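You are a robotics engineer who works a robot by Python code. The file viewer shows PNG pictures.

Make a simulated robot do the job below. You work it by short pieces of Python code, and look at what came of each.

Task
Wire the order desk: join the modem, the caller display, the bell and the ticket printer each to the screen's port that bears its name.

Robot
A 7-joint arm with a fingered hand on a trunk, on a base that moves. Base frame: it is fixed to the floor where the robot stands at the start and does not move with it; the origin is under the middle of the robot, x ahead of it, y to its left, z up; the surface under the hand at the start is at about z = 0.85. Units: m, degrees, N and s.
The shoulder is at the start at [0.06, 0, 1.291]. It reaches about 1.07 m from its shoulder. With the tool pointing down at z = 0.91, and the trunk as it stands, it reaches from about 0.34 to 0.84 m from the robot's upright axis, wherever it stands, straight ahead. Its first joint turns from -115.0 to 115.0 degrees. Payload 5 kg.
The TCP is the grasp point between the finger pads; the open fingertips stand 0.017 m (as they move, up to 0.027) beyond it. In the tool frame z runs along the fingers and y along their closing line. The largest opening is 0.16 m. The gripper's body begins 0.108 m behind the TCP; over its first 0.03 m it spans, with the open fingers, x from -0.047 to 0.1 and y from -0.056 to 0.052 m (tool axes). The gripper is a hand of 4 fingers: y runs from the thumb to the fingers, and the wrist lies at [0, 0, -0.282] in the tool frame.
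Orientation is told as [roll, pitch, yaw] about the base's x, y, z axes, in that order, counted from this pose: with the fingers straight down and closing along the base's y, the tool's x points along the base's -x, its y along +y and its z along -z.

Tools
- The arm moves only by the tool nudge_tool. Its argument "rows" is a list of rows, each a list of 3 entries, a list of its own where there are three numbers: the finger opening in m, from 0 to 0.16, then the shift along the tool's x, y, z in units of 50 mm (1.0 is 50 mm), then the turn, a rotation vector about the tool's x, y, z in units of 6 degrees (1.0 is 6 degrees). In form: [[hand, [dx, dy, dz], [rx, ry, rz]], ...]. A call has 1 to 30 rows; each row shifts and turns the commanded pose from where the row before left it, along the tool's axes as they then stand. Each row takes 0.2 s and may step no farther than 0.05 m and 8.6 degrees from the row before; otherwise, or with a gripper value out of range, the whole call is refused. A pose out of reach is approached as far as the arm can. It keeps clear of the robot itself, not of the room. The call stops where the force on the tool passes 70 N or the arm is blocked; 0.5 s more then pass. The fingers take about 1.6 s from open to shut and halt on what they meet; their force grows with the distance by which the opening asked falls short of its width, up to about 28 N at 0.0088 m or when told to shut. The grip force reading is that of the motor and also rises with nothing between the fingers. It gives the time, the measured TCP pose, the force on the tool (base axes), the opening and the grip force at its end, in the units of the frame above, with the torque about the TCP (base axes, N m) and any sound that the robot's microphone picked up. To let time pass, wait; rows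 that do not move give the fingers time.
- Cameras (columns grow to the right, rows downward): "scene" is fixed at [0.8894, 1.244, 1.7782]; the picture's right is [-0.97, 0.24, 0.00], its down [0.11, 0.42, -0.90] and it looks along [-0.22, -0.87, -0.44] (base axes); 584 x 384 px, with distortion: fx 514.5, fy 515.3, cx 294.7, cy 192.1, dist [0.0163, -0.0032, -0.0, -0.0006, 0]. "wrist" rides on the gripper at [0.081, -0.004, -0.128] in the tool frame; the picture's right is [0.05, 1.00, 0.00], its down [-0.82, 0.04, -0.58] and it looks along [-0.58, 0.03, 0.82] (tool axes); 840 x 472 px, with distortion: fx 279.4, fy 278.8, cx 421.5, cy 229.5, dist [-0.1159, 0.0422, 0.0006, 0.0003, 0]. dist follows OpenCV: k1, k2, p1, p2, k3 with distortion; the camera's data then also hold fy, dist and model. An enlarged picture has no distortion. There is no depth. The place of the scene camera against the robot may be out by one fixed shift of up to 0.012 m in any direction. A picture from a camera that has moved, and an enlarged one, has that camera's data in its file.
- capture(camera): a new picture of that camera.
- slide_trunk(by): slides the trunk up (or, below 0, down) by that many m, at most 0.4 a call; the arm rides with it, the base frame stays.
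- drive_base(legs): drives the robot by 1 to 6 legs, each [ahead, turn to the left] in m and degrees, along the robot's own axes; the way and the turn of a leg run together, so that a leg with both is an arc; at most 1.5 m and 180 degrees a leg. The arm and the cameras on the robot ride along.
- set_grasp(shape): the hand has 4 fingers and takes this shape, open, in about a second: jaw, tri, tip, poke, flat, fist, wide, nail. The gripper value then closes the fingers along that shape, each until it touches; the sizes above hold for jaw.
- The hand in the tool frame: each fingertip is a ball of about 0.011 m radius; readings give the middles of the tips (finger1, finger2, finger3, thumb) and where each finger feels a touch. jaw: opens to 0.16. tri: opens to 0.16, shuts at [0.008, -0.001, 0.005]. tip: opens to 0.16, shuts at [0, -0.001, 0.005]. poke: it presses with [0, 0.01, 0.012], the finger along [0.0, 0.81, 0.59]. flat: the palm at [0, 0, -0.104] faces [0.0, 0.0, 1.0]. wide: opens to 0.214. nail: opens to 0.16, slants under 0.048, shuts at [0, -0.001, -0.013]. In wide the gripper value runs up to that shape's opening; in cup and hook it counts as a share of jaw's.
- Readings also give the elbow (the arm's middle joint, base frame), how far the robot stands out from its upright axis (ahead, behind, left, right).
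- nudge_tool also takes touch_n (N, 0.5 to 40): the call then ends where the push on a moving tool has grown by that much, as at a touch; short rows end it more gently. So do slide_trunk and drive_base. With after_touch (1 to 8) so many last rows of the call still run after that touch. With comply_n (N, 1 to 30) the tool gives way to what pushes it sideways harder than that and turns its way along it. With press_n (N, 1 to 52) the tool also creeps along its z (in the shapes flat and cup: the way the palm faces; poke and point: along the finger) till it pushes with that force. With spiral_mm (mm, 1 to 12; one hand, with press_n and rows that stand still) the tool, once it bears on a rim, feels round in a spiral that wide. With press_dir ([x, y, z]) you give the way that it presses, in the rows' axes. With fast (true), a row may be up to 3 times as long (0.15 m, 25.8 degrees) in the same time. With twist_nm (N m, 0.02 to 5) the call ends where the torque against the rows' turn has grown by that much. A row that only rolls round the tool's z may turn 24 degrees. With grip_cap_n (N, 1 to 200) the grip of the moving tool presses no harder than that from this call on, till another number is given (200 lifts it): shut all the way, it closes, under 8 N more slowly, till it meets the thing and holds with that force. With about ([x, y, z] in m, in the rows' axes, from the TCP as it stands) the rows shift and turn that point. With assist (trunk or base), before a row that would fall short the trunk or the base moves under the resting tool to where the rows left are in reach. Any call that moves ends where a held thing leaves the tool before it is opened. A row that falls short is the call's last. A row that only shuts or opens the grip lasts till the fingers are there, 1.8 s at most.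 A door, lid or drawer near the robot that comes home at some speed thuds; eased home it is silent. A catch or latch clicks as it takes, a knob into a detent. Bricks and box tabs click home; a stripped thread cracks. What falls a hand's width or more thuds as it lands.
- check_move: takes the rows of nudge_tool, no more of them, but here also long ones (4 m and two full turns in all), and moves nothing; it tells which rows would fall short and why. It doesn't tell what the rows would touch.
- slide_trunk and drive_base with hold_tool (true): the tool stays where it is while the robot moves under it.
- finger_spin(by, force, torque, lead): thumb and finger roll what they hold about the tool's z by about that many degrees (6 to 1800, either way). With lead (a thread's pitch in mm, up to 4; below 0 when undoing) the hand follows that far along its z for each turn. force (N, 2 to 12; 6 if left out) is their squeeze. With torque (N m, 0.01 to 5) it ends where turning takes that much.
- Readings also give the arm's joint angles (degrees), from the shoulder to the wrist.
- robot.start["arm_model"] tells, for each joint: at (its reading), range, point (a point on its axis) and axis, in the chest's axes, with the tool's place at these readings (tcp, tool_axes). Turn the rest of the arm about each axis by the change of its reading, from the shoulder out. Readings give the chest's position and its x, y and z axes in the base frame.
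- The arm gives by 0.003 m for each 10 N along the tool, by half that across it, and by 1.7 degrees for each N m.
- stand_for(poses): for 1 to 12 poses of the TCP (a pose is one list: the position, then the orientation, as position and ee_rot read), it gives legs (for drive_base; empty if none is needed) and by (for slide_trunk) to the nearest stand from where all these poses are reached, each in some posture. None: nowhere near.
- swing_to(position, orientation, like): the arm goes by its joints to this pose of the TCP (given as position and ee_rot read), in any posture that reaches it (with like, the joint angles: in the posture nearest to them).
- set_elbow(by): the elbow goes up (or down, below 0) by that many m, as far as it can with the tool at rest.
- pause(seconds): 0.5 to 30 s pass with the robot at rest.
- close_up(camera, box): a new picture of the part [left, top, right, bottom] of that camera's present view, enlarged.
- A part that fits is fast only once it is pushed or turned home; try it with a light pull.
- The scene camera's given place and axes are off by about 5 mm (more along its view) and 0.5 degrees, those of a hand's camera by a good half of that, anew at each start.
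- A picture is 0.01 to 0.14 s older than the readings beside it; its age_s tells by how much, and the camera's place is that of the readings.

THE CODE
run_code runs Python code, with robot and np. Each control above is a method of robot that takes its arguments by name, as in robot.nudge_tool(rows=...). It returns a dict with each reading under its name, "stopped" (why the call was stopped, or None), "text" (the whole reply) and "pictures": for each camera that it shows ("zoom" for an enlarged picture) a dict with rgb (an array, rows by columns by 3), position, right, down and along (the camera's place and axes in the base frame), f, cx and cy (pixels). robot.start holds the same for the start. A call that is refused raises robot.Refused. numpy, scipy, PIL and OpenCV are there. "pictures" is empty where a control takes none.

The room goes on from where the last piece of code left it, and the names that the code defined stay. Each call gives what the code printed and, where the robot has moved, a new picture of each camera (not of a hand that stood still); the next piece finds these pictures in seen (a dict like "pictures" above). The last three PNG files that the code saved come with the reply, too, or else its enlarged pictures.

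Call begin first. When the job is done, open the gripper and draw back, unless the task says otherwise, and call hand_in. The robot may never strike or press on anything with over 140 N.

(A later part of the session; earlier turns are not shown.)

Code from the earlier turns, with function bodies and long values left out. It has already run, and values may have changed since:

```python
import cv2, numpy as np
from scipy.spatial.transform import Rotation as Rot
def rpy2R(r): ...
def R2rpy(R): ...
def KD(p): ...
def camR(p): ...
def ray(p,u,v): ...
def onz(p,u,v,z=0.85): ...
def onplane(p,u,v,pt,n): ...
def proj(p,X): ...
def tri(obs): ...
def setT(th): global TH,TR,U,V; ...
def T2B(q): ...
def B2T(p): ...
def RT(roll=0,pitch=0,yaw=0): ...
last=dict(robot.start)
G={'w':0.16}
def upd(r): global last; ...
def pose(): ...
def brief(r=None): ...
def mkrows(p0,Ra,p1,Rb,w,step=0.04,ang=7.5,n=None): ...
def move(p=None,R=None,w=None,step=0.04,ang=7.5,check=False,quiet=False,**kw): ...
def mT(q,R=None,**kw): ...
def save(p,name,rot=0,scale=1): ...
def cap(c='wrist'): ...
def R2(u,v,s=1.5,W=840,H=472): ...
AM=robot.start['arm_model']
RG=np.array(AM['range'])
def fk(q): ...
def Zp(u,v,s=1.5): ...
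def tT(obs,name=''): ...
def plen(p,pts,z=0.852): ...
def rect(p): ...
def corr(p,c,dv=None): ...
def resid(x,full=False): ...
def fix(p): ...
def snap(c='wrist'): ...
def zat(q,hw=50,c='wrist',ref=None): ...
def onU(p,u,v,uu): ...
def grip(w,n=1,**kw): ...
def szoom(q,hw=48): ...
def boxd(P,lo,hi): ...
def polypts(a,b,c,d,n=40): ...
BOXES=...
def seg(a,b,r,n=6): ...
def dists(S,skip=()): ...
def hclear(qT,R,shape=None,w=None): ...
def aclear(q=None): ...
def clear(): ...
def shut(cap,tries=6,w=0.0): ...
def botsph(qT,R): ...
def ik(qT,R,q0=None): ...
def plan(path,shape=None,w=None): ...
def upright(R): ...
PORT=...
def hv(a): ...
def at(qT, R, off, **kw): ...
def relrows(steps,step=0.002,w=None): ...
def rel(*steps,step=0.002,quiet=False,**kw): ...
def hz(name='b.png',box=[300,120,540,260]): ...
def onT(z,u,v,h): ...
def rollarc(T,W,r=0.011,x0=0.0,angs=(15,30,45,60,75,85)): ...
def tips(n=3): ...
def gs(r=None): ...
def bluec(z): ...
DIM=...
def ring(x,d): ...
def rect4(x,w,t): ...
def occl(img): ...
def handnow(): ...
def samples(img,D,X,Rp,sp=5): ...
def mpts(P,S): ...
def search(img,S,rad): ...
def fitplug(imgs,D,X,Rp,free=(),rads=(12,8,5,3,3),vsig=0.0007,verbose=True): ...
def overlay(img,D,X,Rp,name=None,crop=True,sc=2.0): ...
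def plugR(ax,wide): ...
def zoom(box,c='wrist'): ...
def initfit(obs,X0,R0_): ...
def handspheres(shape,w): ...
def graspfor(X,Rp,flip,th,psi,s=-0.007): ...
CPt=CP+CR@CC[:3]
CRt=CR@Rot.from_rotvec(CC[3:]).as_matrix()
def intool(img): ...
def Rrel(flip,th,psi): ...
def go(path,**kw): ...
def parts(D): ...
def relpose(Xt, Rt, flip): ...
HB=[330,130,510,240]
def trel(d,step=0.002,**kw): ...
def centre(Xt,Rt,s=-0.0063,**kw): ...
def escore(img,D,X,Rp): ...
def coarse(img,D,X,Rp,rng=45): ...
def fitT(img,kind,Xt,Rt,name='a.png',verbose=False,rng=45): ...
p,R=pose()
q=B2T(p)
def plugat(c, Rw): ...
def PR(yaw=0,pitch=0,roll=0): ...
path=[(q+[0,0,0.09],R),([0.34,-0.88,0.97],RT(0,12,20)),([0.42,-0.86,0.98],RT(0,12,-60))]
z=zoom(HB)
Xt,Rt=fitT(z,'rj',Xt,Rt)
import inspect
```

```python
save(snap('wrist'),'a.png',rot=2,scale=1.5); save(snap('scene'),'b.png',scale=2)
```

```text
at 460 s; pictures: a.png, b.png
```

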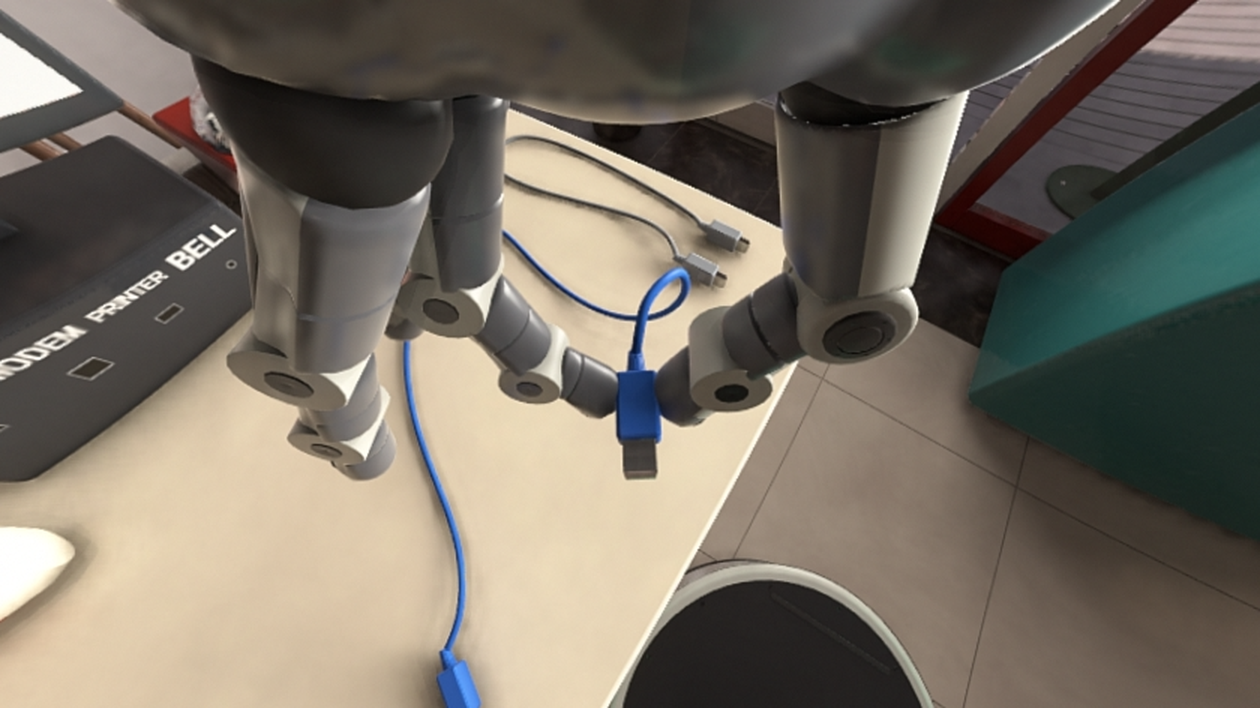

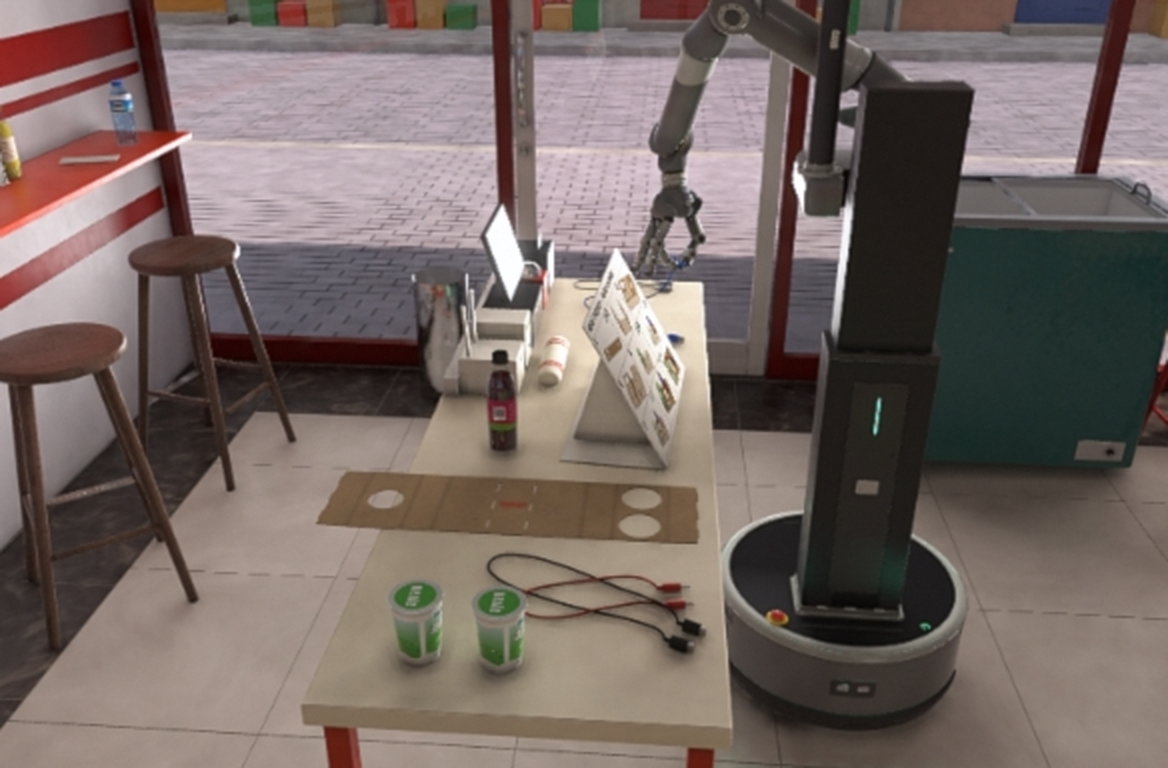

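```python
print(RG)
qp,Rp_=plugat(np.array(PORT['smodem'])+[-0.035,0,0],PR(0,0,0))
print(qp,R2rpy(TR.T@Rp_))
path=[([0.45,-0.84,0.99],RT(0,12,-80)),([0.48,-0.82,0.99],RT(0,12,-100)),([0.5,-0.8,0.99],RT(0,12,-120)),([0.53,-0.78,0.99],RT(0,12,-140)),([0.56,-0.76,0.99],RT(0,12,-160)),([0.6,-0.74,0.97],RT(0,12,-180)),([0.66,-0.71,0.92],Rp_),(qp,Rp_)]
plan(path,'held')
rng=np.random.default_rng(0)
sol=[]
for i in range(40):
    q0=rng.uniform(RG[:,0],RG[:,1]);q,e=ik(qp,Rp_,q0)
    if e<1: sol.append(q)
for q in sorted(sol,key=lambda q:q[2]): print(q.round(0),aclear(q))
```

```text
[[-112.  112.]
 [ -18.  155.]
 [-147.  147.]
 [   2.  147.]
 [-164.  164.]
 [-164.  164.]
 [-172.  172.]]
[ 0.7007 -0.7013  0.895 ] [  2.8038  13.7842 175.752 ]
[ 0.45 -0.84  0.99] err 0.0 [ -99.   53.  -35.  111. -106.  -53.  116.] H {'table': 0.1191, 'bell': 0.1898, 'dome': 0.1906, 'screen': 0.1909} A {'sign': 0.3207, 'table': 0.3505, 'panel': 0.3506, 'printer': 0.3533}
[ 0.48 -0.82  0.99] err 0.0 [-101.   53.  -34.  111. -102.  -51.  134.] H {'table': 0.1191, 'screen': 0.1647, 'dome': 0.1703, 'bell': 0.1704} A {'sign': 0.3008, 'panel': 0.3396, 'printer': 0.3501, 'table': 0.3505}
[ 0.5  -0.8   0.99] err 0.0 [-103.   52.  -34.  112.  -97.  -46.  150.] H {'table': 0.1191, 'screen': 0.1476, 'dome': 0.1499, 'bell': 0.1515} A {'sign': 0.2772, 'panel': 0.3375, 'table': 0.3505, 'dome': 0.3515}
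[ 0.53 -0.78  0.99] err 0.0 [-108.   53.  -34.  111.  -95.  -42.  170.] H {'table': 0.1191, 'dome': 0.1312, 'screen': 0.1323, 'bell': 0.1342} A {'sign': 0.2456, 'panel': 0.3243, 'dome': 0.3444, 'table': 0.3505}
[ 0.56 -0.76  0.99] err 30.0 [-100.   49.  -19.  114.  -90.  -22.  172.] H {'table': 0.1191, 'dome': 0.1239, 'screen': 0.1266, 'bell': 0.1275} A {'sign': 0.2138, 'panel': 0.3328, 'table': 0.337, 'dome': 0.3494}
[ 0.6  -0.74  0.97] err 0.0 [-70.  55.  24. 101. -60.  25. 124.] H {'table': 0.0991, 'screen': 0.1097, 'dome': 0.1115, 'bell': 0.1116} A {'sign': 0.1622, 'panel': 0.2648, 'screen': 0.31, 'dome': 0.3121}
[ 0.66 -0.71  0.92] err 0.0 [-80.  65.  19.  86. -61.  29. 131.] H {'table': 0.0487, 'screen': 0.0498, 'wrap': 0.0636, 'bell': 0.0678} A {'sign': 0.0974, 'panel': 0.1964, 'caller': 0.2306, 'screen': 0.2381}
[ 0.701 -0.701  0.895] err 0.0 [-81.  73.  21.  74. -60.  34. 125.] H {'screen': 0.0092, 'table': 0.0237, 'panel': 0.0378, 'wrap': 0.0413} A {'sign': 0.0951, 'panel': 0.1497, 'caller': 0.1883, 'screen': 0.1973}
[-112.   75.  -29.   74. -124.  -33. -102.] ({'sign': 0.0951, 'panel': 0.1497, 'caller': 0.1883, 'screen': 0.1973}, array([ 0.361, -0.599,  1.44 ]))
[-100.   71.  -10.   74. -164.  -26.  -80.] ({'sign': 0.0951, 'panel': 0.1497, 'caller': 0.1882, 'screen': 0.1973}, array([ 0.372, -0.665,  1.463]))
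[-85.  72.  14.  74. -48.  31. 120.] ({'sign': 0.0951, 'panel': 0.1498, 'caller': 0.1883, 'screen': 0.1973}, array([ 0.376, -0.749,  1.459]))
[-85.  72.  14.  74. 147. -31. -45.] ({'sign': 0.0951, 'panel': 0.1497, 'caller': 0.1883, 'screen': 0.1973}, array([ 0.376, -0.75 ,  1.459]))
[-80.  73.  21.  74. 137. -34. -38.] ({'sign': 0.095, 'panel': 0.1498, 'caller': 0.1883, 'screen': 0.1973}, array([ 0.375, -0.774,  1.452]))
[-79.  73.  23.  74. 135. -35. -36.] ({'sign': 0.095, 'panel': 0.1498, 'caller': 0.1883, 'screen': 0.1974}, array([ 0.375, -0.779,  1.45 ]))
[-71.  78.  37.  74. 119. -45. -26.] ({'sign': 0.095, 'panel': 0.1498, 'caller': 0.1883, 'screen': 0.1973}, array([ 0.369, -0.826,  1.424]))
[-68.  80.  43.  74. 114. -49. -23.] ({'sign': 0.095, 'panel': 0.1498, 'caller': 0.1883, 'screen': 0.1973}, array([ 0.366, -0.844,  1.409]))
[-66.  82.  47.  74. -96.  52. 130.] ({'sign': 0.0951, 'panel': 0.1497, 'caller': 0.1883, 'screen': 0.1973}, array([ 0.363, -0.854,  1.398]))
[-66.  83.  47.  74. 111. -53. -22.] ({'sign': 0.0951, 'panel': 0.1498, 'caller': 0.1883, 'screen': 0.1973}, array([ 0.362, -0.856,  1.396]))
[-65.  83.  49.  74. 109. -54. -21.] ({'sign': 0.0951, 'panel': 0.1497, 'caller': 0.1883, 'screen': 0.1973}, array([ 0.361, -0.86 ,  1.391]))
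[ -65.   84.   50.   74. -100.   55.  130.] ({'sign': 0.0951, 'panel': 0.1497, 'caller': 0.1883, 'screen': 0.1973}, array([ 0.361, -0.862,  1.389]))
[ -59.   93.   64.   74. -118.   67.  125.] ({'sign': 0.0951, 'panel': 0.1497, 'caller': 0.1883, 'screen': 0.1973}, array([ 0.346, -0.892,  1.337]))
[-58.  95.  67.  74.  97. -71. -17.] ({'sign': 0.095, 'panel': 0.1498, 'caller': 0.1883, 'screen': 0.1973}, array([ 0.341, -0.898,  1.322]))
[ -57.   97.   70.   74. -126.   73.  122.] ({'sign': 0.0951, 'panel': 0.1497, 'caller': 0.1883, 'screen': 0.1973}, array([ 0.338, -0.901,  1.311]))
[-56. 100.  73.  74.  93. -76. -17.] ({'sign': 0.095, 'panel': 0.1498, 'caller': 0.1883, 'screen': 0.1973}, array([ 0.333, -0.904,  1.296]))
[ -55.  103.   78.   74. -135.   80.  118.] ({'sign': 0.0951, 'panel': 0.1497, 'caller': 0.1883, 'screen': 0.1973}, array([ 0.327, -0.906,  1.277]))
[-55. 104.  78.  74.  90. -81. -17.] ({'sign': 0.0951, 'panel': 0.1497, 'caller': 0.1883, 'screen': 0.1973}, array([ 0.326, -0.906,  1.274]))
[ -55.  104.   79.   74. -137.   81.  117.] ({'sign': 0.0951, 'panel': 0.1497, 'caller': 0.1883, 'screen': 0.1973}, array([ 0.326, -0.906,  1.272]))
[ -55.  109.   85.   74. -144.   86.  113.] ({'sign': 0.0951, 'panel': 0.1497, 'caller': 0.1883, 'screen': 0.1973}, array([ 0.317, -0.904,  1.247]))
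[ -58.  128.  112.   74.   71. -106.  -21.] ({'sign': 0.0951, 'panel': 0.1497, 'caller': 0.1883, 'screen': 0.1973}, array([ 0.283, -0.861,  1.148]))
[-67. 138. 134.  74. 164. 114.  78.] ({'sign': 0.095, 'panel': 0.1498, 'caller': 0.1883, 'screen': 0.1973}, array([ 0.266, -0.81 ,  1.105]))
[-67. 138. 134.  74. 164. 114.  78.] ({'sign': 0.0951, 'panel': 0.1498, 'caller': 0.1883, 'screen': 0.1973}, array([ 0.266, -0.81 ,  1.105]))
[-67. 138. 134.  74. 164. 114.  78.] ({'sign': 0.0951, 'panel': 0.1497, 'caller': 0.1883, 'screen': 0.1973}, array([ 0.266, -0.809,  1.105]))
[ -74.  142.  147.   74.   52. -116.  -32.] ({'sign': 0.095, 'panel': 0.1498, 'table': 0.1865, 'caller': 0.1883}, array([ 0.259, -0.779,  1.091]))
at 460 s; pictures: none, as the robot has not moved
```

```python
def fkT(q):
    p,R,pts=fk(q);C=np.array(last['chest axes']).T;c=np.array(last['chest position'])
    return B2T(C@p+c),C@R
def simswing(q1,shape='held',n=8):
    q0=np.array(last['joint angles'])
    for s in np.linspace(0,1,n+1):
        q=q0+(np.array(q1)-q0)*s;p,R=fkT(q)
        h=hclear(p,R,shape);a=aclear(q)[0]
        print('%.2f'%s,p.round(3),R2rpy(TR.T@R).round(0),list(h.items())[:2],list(a.items())[:1])
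q1,e=ik([0.56,-0.78,0.99],RT(0,12,-160),[-90,55,0,105,-20,15,90]);print(q1.round(0),e)
simswing(q1)
```

```text
[-69.  49.  15. 108. -23.  18.  71.] 0.007087169972878111
0.00 [ 0.421 -0.857  0.982] [ -0.  12. -60.] [('table', 0.1103), ('leg', 0.2171)] [('sign', 0.3277)]
0.12 [ 0.481 -0.84   0.969] [  9.   9. -69.] [('table', 0.0958), ('screen', 0.1576)] [('sign', 0.3115)]
0.25 [ 0.532 -0.835  0.967] [ 16.   7. -80.] [('table', 0.0911), ('dome', 0.113)] [('sign', 0.2954)]
0.38 [ 0.569 -0.838  0.969] [ 21.   8. -92.] [('dome', 0.0884), ('table', 0.0924)] [('sign', 0.2797)]
0.50 [ 0.59  -0.844  0.973] [  23.    9. -106.] [('dome', 0.0771), ('printer', 0.0894)] [('sign', 0.2648)]
0.62 [ 0.597 -0.846  0.976] [  22.   11. -120.] [('dome', 0.0735), ('printer', 0.0883)] [('sign', 0.2513)]
0.75 [ 0.591 -0.839  0.977] [  17.   13. -134.] [('dome', 0.0801), ('bell', 0.0936)] [('sign', 0.24)]
0.88 [ 0.577 -0.817  0.981] [  10.   13. -147.] [('dome', 0.0966), ('bell', 0.1053)] [('sign', 0.2316)]
1.00 [ 0.56 -0.78  0.99] [   0.   12. -160.] [('table', 0.1191), ('dome', 0.1218)] [('sign', 0.227)]
at 460 s; pictures: none, as the robot has not moved
```

```python
def swing(qT,R,like):
    r=upd(robot.swing_to(position=list(map(float,T2B(qT))),orientation=list(map(float,R2rpy(R))),like=list(map(float,like))));brief(r);return r
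q1,e=ik([0.54,-0.78,1.0],RT(0,12,-160),[-90,55,0,105,-20,15,90]);print(q1.round(0),e)
simswing(q1,n=4)
print(R2rpy(pose()[1]),last['ee_rot'])
r=swing([0.54,-0.78,1.0],RT(0,12,-160),q1)
print(r['text'])
save(snap('wrist'),'a.png',rot=2,scale=1.5)
```

```text
[-68.  46.  15. 112. -23.  16.  72.] 0.007235029550905526
0.00 [ 0.421 -0.857  0.982] [ -0.  12. -60.] [('table', 0.1103), ('leg', 0.2171)] [('sign', 0.3277)]
0.25 [ 0.525 -0.833  0.969] [ 16.   8. -80.] [('table', 0.0938), ('dome', 0.1199)] [('sign', 0.2982)]
0.50 [ 0.579 -0.841  0.978] [  22.   10. -106.] [('dome', 0.0889), ('table', 0.1007)] [('sign', 0.2701)]
0.75 [ 0.575 -0.836  0.985] [  16.   14. -134.] [('dome', 0.097), ('table', 0.1092)] [('sign', 0.2477)]
1.00 [ 0.54 -0.78  1.  ] [   0.   12. -160.] [('table', 0.1291), ('dome', 0.1438)] [('sign', 0.2363)]
[ -0.4  12.  -78.2] [-0.4, 12.0, -78.2]
Traceback (most recent call last):
  File "code88", line 7, in <module>
    r=swing([0.54,-0.78,1.0],RT(0,12,-160),q1)
  File "code88", line 3, in swing
    r=upd(robot.swing_to(position=list(map(float,T2B(qT))),orientation=list(map(float,R2rpy(R))),like=list(map(float,like))));brief(r);return r
          ~~~~~~~~~~~~~~^^^^^^^^^^^^^^^^^^^^^^^^^^^^^^^^^^^^^^^^^^^^^^^^^^^^^^^^^^^^^^^^^^^^^^^^^^^^^^^^^^^^^^^^^^^^^^^^^^^^
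Refused: it found no way there; nothing moved
at 460 s; pictures: scene, wrist
```

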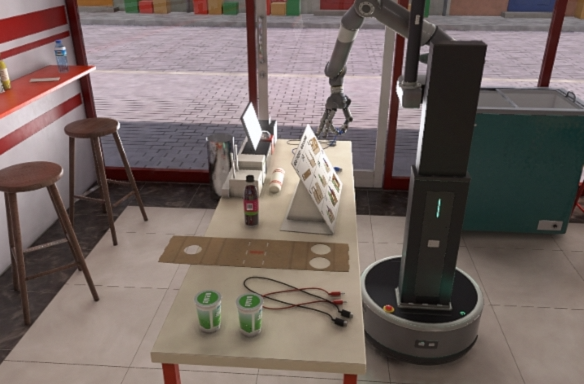

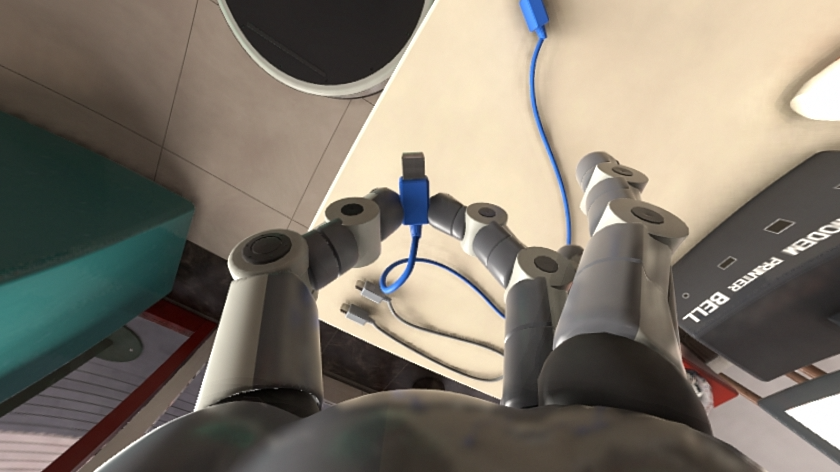

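```python
def pathrows(poses,w=None):
    p0,R0=pose();rows=[]
    for qT,R in poses:
        p=T2B(qT);rows+=mkrows(p0,R0,p,R,G['w'] if w is None else w,0.04,7.5);p0,R0=p,R
    return rows
q0=np.array(last['joint angles'])
ps=[fkT(q0+(q1-q0)*s) for s in np.linspace(0,1,19)[1:]]
rows=pathrows(ps);print(len(rows))
print(robot.check_move(rows=rows[:30])['text'])
```

```text
18
every row is in reach
fingertips at the last pose, as now bent (base frame): [[0.299, -1.007, 1.003], [0.267, -0.927, 0.997], [0.239, -1.015, 0.993], [0.266, -0.894, 0.999]]
at 460 s; pictures: scene, wrist
```

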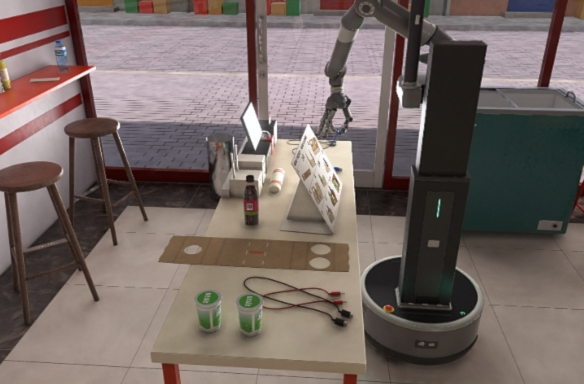

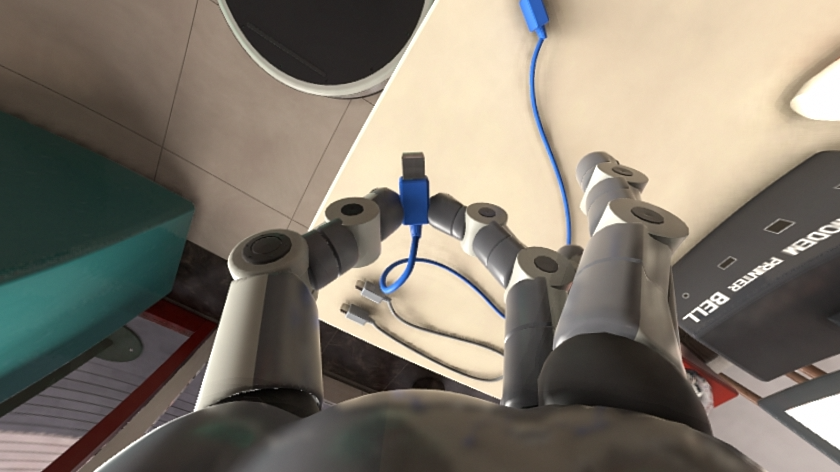

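```python
def follow(poses,chunk=6,**kw):
    for i in range(0,len(poses),chunk):
        rows=pathrows(poses[i:i+chunk])
        for j in range(0,len(rows),30):
            r=upd(robot.nudge_tool(rows=rows[j:j+30],**kw))
            if r['stopped'] or 'short' in r['text']:
                brief(r);print(r['text']);return False
        brief(r)
    return True
follow(ps,6)
save(snap('wrist'),'a.png',rot=2,scale=1.5)
```

```text
t 461.4 T [ 0.5489 -0.8359  0.9746] rpyT [ 19.5   8.1 -88.9] F_T [-0.7  0.2  0. ] w 0.0147 g 17.9 stop None q [-90.9, 51.6, -22.0, 112.3, -79.4, -33.1, 90.4]
    touch: [-, [-0.0011, 0.0081, 0.0053], -, [0.0013, -0.0088, 0.0038]]
t 463.1 T [ 0.5829 -0.8417  0.9815] rpyT [  19.7   12.8 -124.5] F_T [-0.3  0.2  0.2] w 0.0147 g 17.8 stop None q [-89.7, 50.1, -14.9, 111.6, -67.4, -16.3, 106.6]
    touch: [-, [-0.0005, 0.0079, 0.0047], -, [0.0013, -0.0076, 0.004]]
t 465.3 T [ 0.539  -0.7807  1.    ] rpyT [   0.3   12.1 -160.1] F_T [ 0.4  0.1 -0.3] w 0.0147 g 18.7 stop None q [-60.3, 48.0, 25.1, 112.1, -49.8, 19.6, 93.3]
    touch: [-, [-0.0001, 0.0077, 0.0052], -, [0.0014, -0.008, 0.004]]
at 465 s; pictures: scene, wrist, a.png
```

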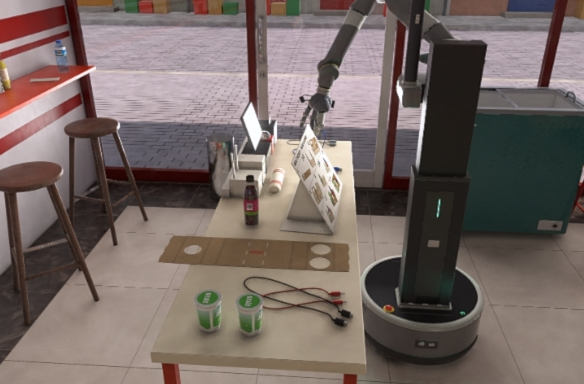

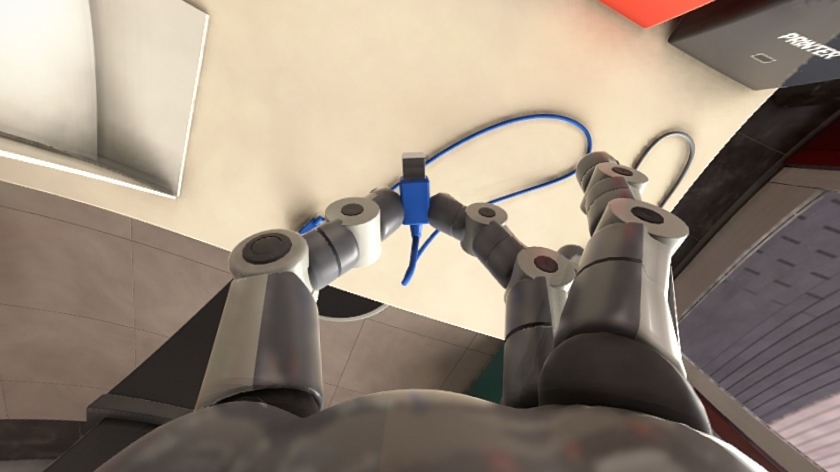

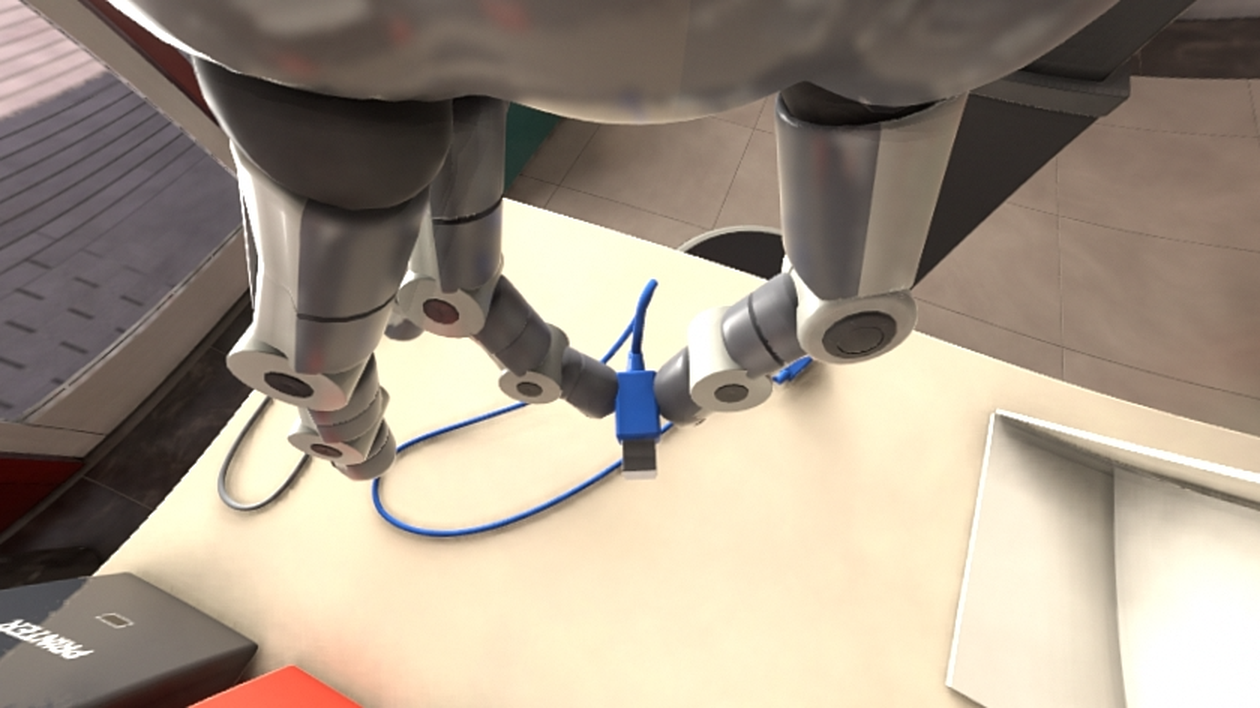

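```python
P=np.array(PORT['smodem'])
qa,Ra=plugat(P+[-0.09,-0.01,0.04],PR(0,0,0))
qb,Rb=plugat(P+[-0.056,0,0.0],PR(0,0,0))
plan([(qa,Ra),(qb,Rb)],'held')
go([(qa,Ra),(qb,Rb)],step=0.02,ang=5)
z=hz('b.png',HB)
Xt,Rt=fitT(z,'rj',Xt,Rt);relpose(Xt,Rt,True)
save(snap('wrist'),'c.png',rot=2,scale=1.5)
```

```text
Traceback (most recent call last):
  File "code37", line 12, in plan
    q,e=ik(qT,R,q);print(np.round(qT,3),'err %.1f'%e,q.round(0),'H',hclear(qT,R,shape,w),'A',aclear(q)[0])
        ~~^^^^^^^^
  File "code37", line 8, in ik
    s=least_squares(f,np.clip(q0,RG[:,0]+.01,RG[:,1]-.01),bounds=(RG[:,0],RG[:,1]));return s.x,np.linalg.norm(s.fun[:6])
  File "code37", line 7, in f
    p,Rq,_=fk(q);return np.r_[(p-pt)*1000,Rot.from_matrix(Rt.T@Rq).as_rotvec()*300,(q-q0)*0.02]
           ~~^^^
  File "code7", line 9, in fk
    Ri=Rot.from_rotvec(AX[i]*np.radians(q[i]-qa[i])).as_matrix()
                                             ~~^^^
IndexError: index 3 is out of bounds for axis 0 with size 3
at 465 s; pictures: none, as the robot has not moved
```

```python
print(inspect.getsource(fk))
import types,builtins
used=set()
def names(c):
    s=set()
    import dis
    for i in dis.get_instructions(c):
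        if i.opname=='LOAD_GLOBAL': s.add(i.argval)
    for k in c.co_consts:
        if isinstance(k,types.CodeType): s|=names(k)
    return s
for n,f in list(globals().items()):
    if isinstance(f,types.FunctionType) and f.__code__.co_filename.startswith('code'): used|=names(f.__code__)
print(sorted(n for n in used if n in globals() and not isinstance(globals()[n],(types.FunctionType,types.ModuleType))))
print(robot.start['arm_model'])
```

```text
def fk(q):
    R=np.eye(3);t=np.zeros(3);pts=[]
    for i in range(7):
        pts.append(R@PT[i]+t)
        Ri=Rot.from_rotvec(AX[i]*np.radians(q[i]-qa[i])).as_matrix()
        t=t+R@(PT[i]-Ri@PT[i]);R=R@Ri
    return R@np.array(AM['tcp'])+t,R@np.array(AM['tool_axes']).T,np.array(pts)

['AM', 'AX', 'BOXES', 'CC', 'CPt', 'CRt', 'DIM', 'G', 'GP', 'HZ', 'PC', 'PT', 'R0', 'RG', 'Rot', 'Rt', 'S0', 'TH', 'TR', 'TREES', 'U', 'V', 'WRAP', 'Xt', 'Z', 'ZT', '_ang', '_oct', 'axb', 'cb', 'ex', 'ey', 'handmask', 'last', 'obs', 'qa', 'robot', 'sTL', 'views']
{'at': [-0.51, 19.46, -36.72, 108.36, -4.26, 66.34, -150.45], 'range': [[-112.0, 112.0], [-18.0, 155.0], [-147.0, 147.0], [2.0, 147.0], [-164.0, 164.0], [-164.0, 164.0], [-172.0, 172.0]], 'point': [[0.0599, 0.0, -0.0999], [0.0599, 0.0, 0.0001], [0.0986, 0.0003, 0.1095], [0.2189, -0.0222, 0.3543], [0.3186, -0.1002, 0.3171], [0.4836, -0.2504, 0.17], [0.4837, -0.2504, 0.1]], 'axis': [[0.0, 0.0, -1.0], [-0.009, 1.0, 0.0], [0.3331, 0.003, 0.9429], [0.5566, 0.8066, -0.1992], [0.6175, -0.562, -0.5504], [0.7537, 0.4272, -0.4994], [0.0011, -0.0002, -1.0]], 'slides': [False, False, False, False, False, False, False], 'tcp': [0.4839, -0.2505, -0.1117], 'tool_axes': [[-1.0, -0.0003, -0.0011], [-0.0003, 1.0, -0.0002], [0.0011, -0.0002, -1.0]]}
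at 465 s; pictures: none, as the robot has not moved
```

```python
qa=np.array(AM['at'],float)
print(fkT(np.array(last['joint angles']))[0], B2T(pose()[0]))
P=np.array(PORT['smodem'])
pa=plugat(P+[-0.09,-0.01,0.04],PR(0,0,0))
pb=plugat(P+[-0.056,0,0.0],PR(0,0,0))
plan([pa,pb],'held')
go([pa,pb],step=0.02,ang=5)
z=hz('b.png',HB)
Xt,Rt=fitT(z,'rj',Xt,Rt);relpose(Xt,Rt,True)
save(snap('wrist'),'c.png',rot=2,scale=1.5)
```

```text
[ 0.5388 -0.78    1.0019] [ 0.539  -0.7807  1.    ]
[ 0.646 -0.711  0.935] err 0.0 [-86.  61.  10.  90. -45.  23. 124.] H {'table': 0.0637, 'screen': 0.0654, 'wrap': 0.078, 'bell': 0.0797} A {'sign': 0.1036, 'panel': 0.215, 'caller': 0.2504, 'screen': 0.2582}
[ 0.68  -0.701  0.895] err 0.0 [-87.  69.  11.  79. -45.  26. 121.] H {'table': 0.0237, 'screen': 0.0302, 'wrap': 0.0391, 'panel': 0.0576} A {'sign': 0.0856, 'panel': 0.1695, 'caller': 0.1979, 'screen': 0.2067}
t 467.4 T [ 0.6446 -0.7109  0.9337] rpyT [  2.8  13.8 175.5] F_T [1.3 0.5 0.5] w 0.0147 g 18.1 stop None q [-86.6, 60.8, 9.2, 90.4, -44.0, 22.2, 124.3]
    touch: [-, [-0.0003, 0.0078, 0.0053], -, [0.0007, -0.0085, 0.0045]]
hand {'table': 0.0624, 'screen': 0.0666, 'wrap': 0.0773, 'bell': 0.0807} arm {'sign': 0.1021, 'panel': 0.2159, 'caller': 0.2503, 'screen': 0.2586} [ 0.354 -0.739  1.529]
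t 468.5 T [ 0.681  -0.6998  0.8951] rpyT [  2.8  13.7 176.2] F_T [0.7 0.4 0. ] w 0.0147 g 18.3 stop None q [-86.9, 69.0, 10.7, 79.0, -43.7, 26.5, 119.8]
    touch: [-, [0.0001, 0.0077, 0.0052], -, [0.0019, -0.0082, 0.0041]]
hand {'table': 0.0238, 'screen': 0.0281, 'wrap': 0.0379, 'bell': 0.0451} arm {'sign': 0.0867, 'panel': 0.1688, 'caller': 0.1988, 'screen': 0.2079} [ 0.372 -0.738  1.477]
score 0.90 pinch in plug mm [-5.1 -0.   1.6] theta 14.4 psi 3.9 roll 0.1
at 469 s; pictures: scene, wrist, b.png, a.png, c.png
```

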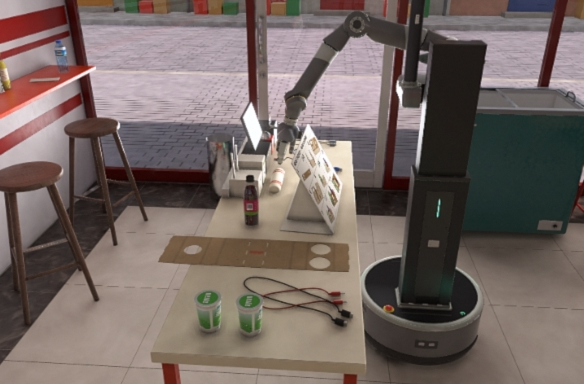

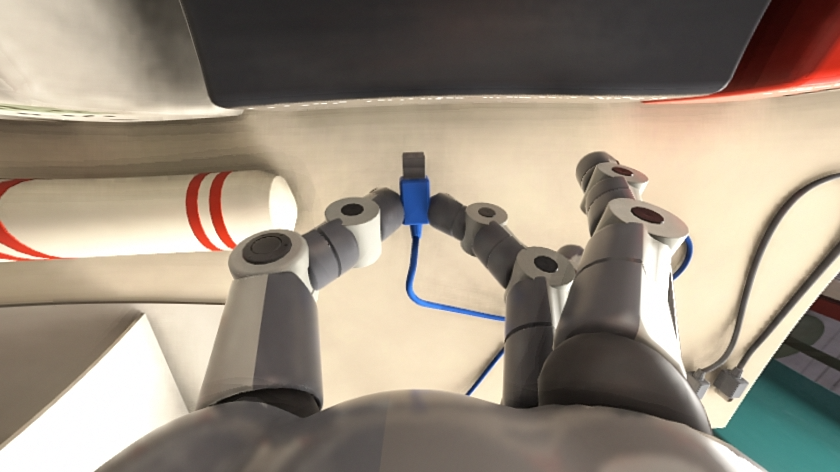

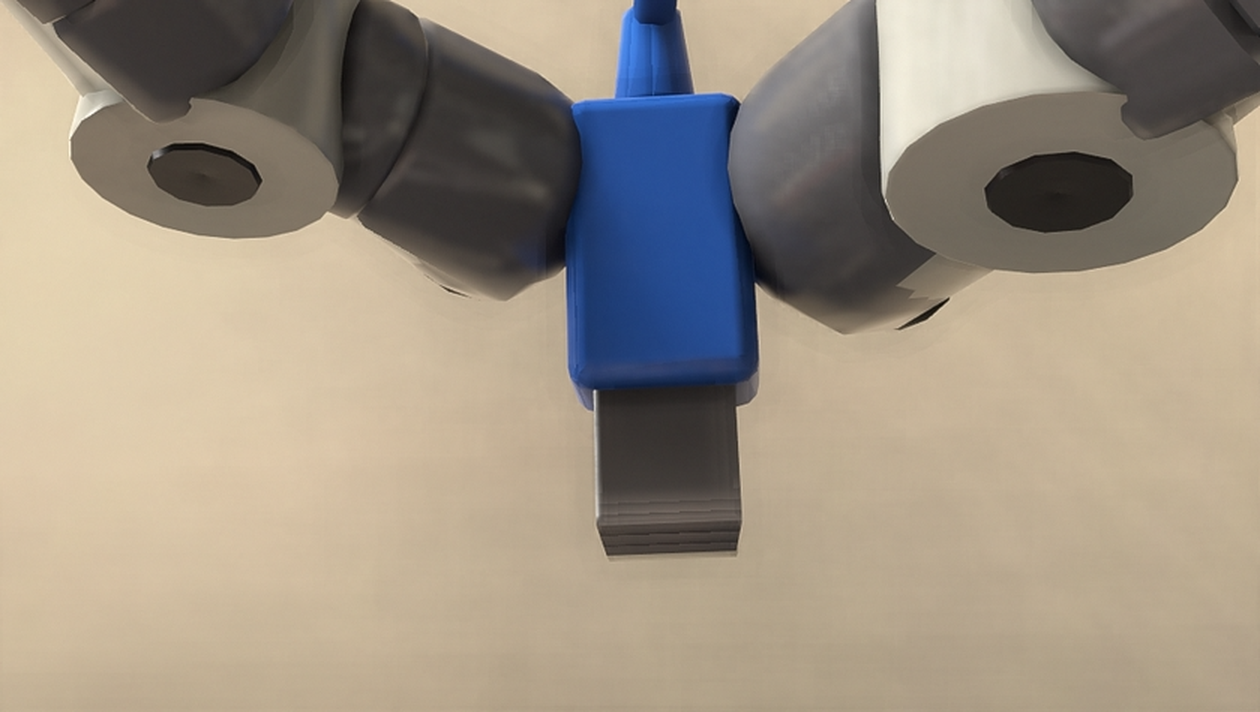

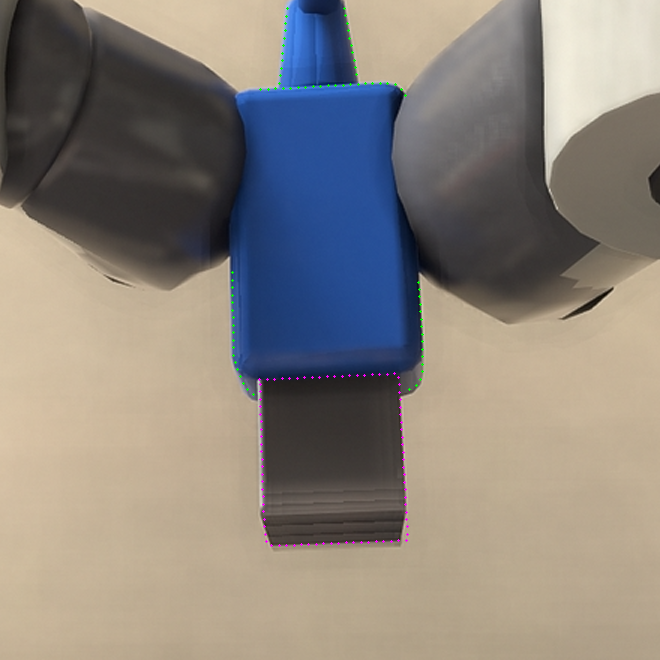

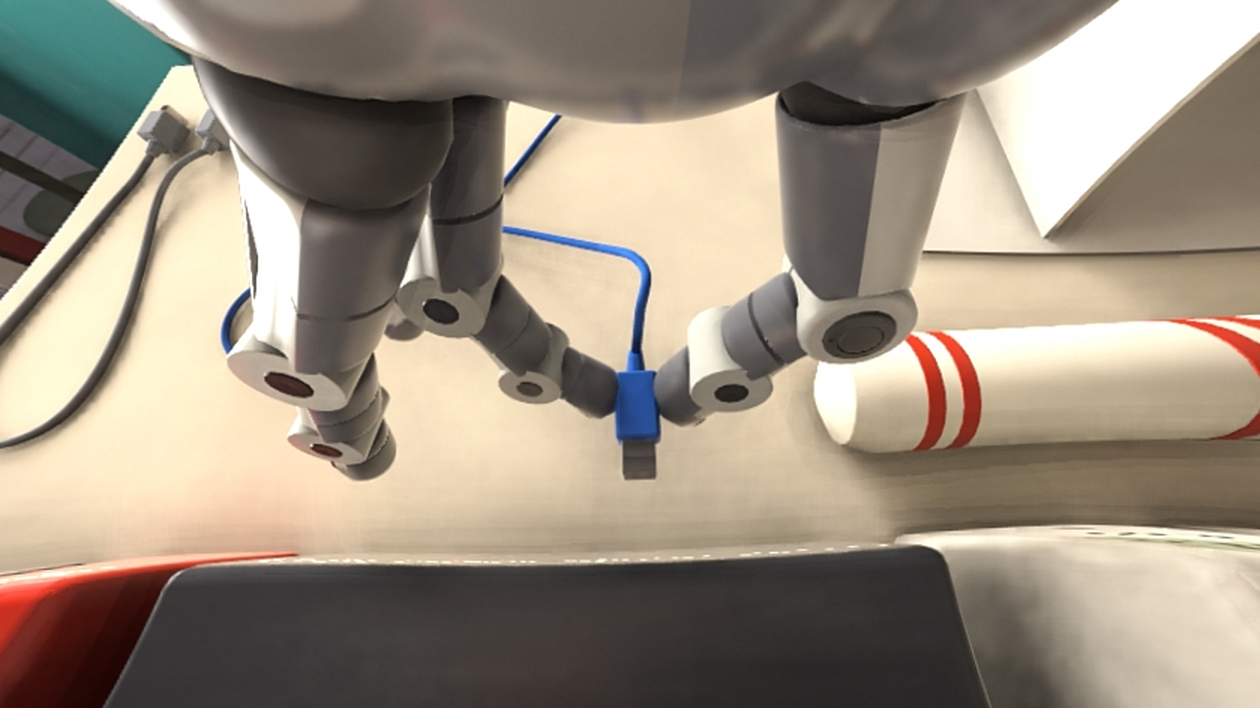

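```python
def camT(p): return B2T(np.array(p['position']))
z=zat(P+[-0.006,0,0],hw=70);print(camT(z))
def drawpts(z,pts,name,rot=2,scale=1.5,col=(255,0,255)):
    import cv2
    im=cv2.resize(z['rgb'],None,fx=scale,fy=scale,interpolation=cv2.INTER_CUBIC).copy()
    for q in pts:
        u,v=proj(z,T2B(q))[0];cv2.circle(im,(int(round((u+.5)*scale-.5)),int(round((v+.5)*scale-.5))),1,col,-1)
    from PIL import Image
    Image.fromarray(np.rot90(im,rot).copy()).save(name)
def portpts(P,w=0.0134,h=0.0095): return [P+[0,a*w/2,b*h/2] for a in(-1,1) for b in(-1,1)]
drawpts(z,portpts(P),'a.png')
zs=szoom(P+[-0.03,0,0],40);save(zs,'b.png',scale=2)
```

```text
[ 0.7323 -0.6966  1.0408]
at 469 s; pictures: a.png, b.png
```

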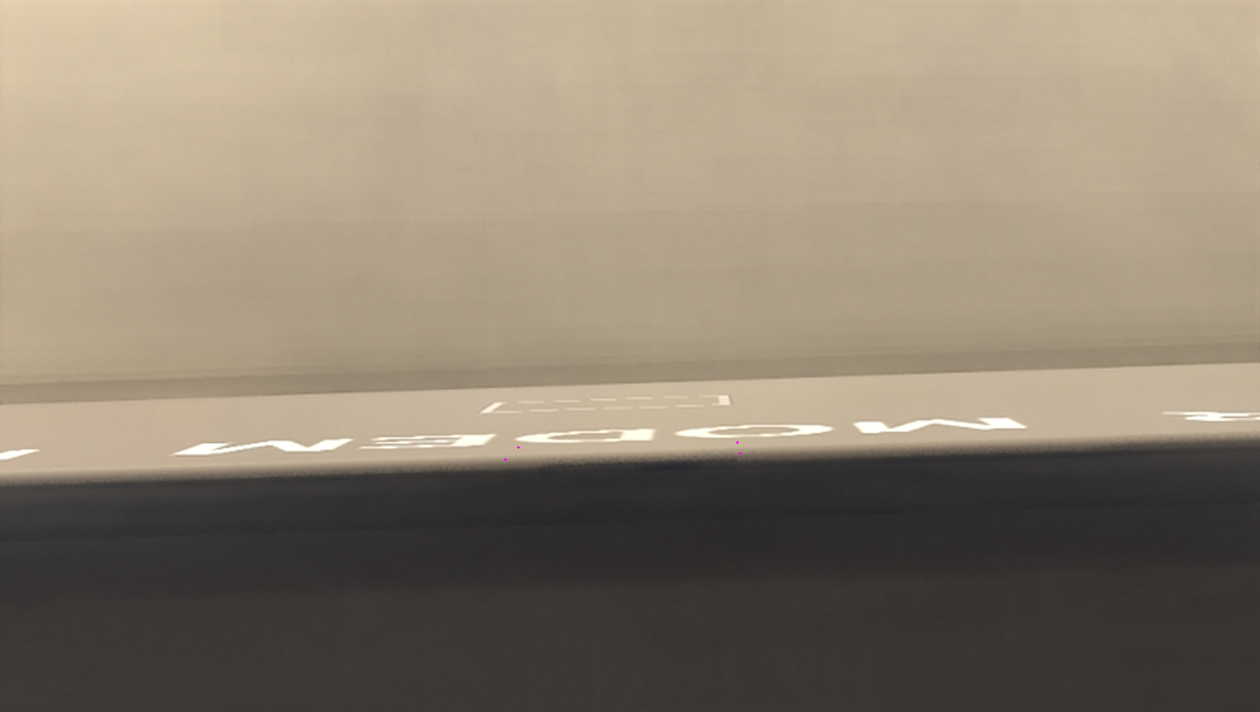

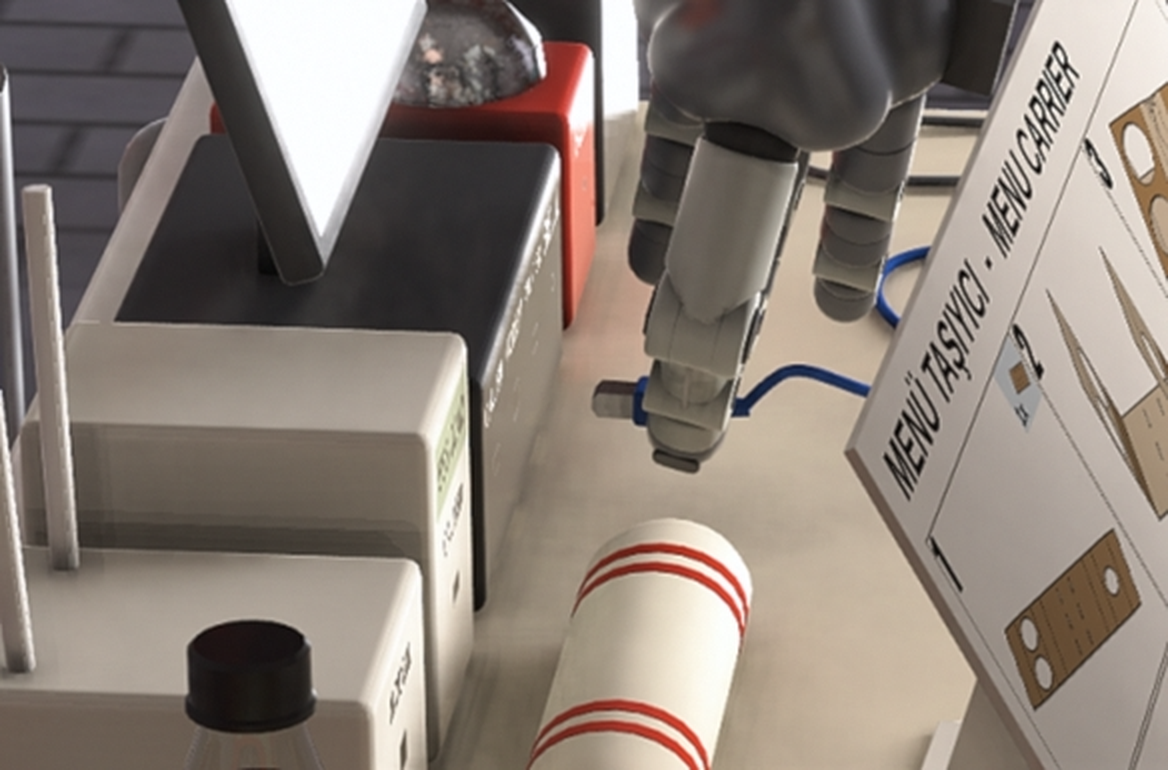

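```python
def cons(img):
    # camera pose made consistent with the TCP reading
    q=dict(img);p,R=img['tcp'];q['position']=p+R@CPt;q['right'],q['down'],q['along']=(R@CRt).T;return q
def plugw(kind,Xt_=None,Rt_=None):
    p,R=pose();X=p+R@(Xt if Xt_ is None else Xt_);Rw=R@(Rt if Rt_ is None else Rt_);D=DIM[kind]
    tip=X+Rw[:,0]*(D['L']/2+D['bl'])/1000
    print('plug c',B2T(X).round(4),'tip',B2T(tip).round(4),'ypr',Rot.from_matrix(TR.T@Rw).as_euler('ZYX',degrees=True).round(1))
    return B2T(tip),Rw
def tipat(tipT,Rw,kind):
    D=DIM[kind];return plugat(np.array(tipT)-(TR.T@Rw)[:,0]*(D['L']/2+D['bl'])/1000,Rw)
plugw('rj'); print(onT(cons(z),610,404,0.889))
mT(*tipat(P+[-0.04,-0.001,0],PR(-4,0,0),'rj'),step=0.01,ang=3)
z=zat(P+[-0.006,0,0],hw=70);drawpts(cons(z),portpts(P),'a.png');plugw('rj')
zs=szoom(P+[-0.02,0,0],24);save(zs,'b.png',scale=2)
```

```text
plug c [ 0.6873 -0.7001  0.8886] tip [ 0.7132 -0.7     0.8882] ypr [0.2 0.7 0.6]
[ 0.6959 -0.6702  1.7393]
t 469.4 T [ 0.6719 -0.7014  0.8965] rpyT [  3.4  14.8 172.1] F_T [-0.1 -0.6 -0.1] w 0.0147 g 18.7 stop None q [-89.4, 67.9, 7.9, 81.9, -45.5, 23.9, 129.4]
    touch: [-, [0.0004, 0.0085, 0.0048], -, [0.001, -0.0075, 0.0042]]
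plug c [ 0.6783 -0.7022  0.8901] tip [ 0.7042 -0.704   0.8902] ypr [-4.  -0.4 -0. ]
at 469 s; pictures: scene, wrist, a.png, b.png
```

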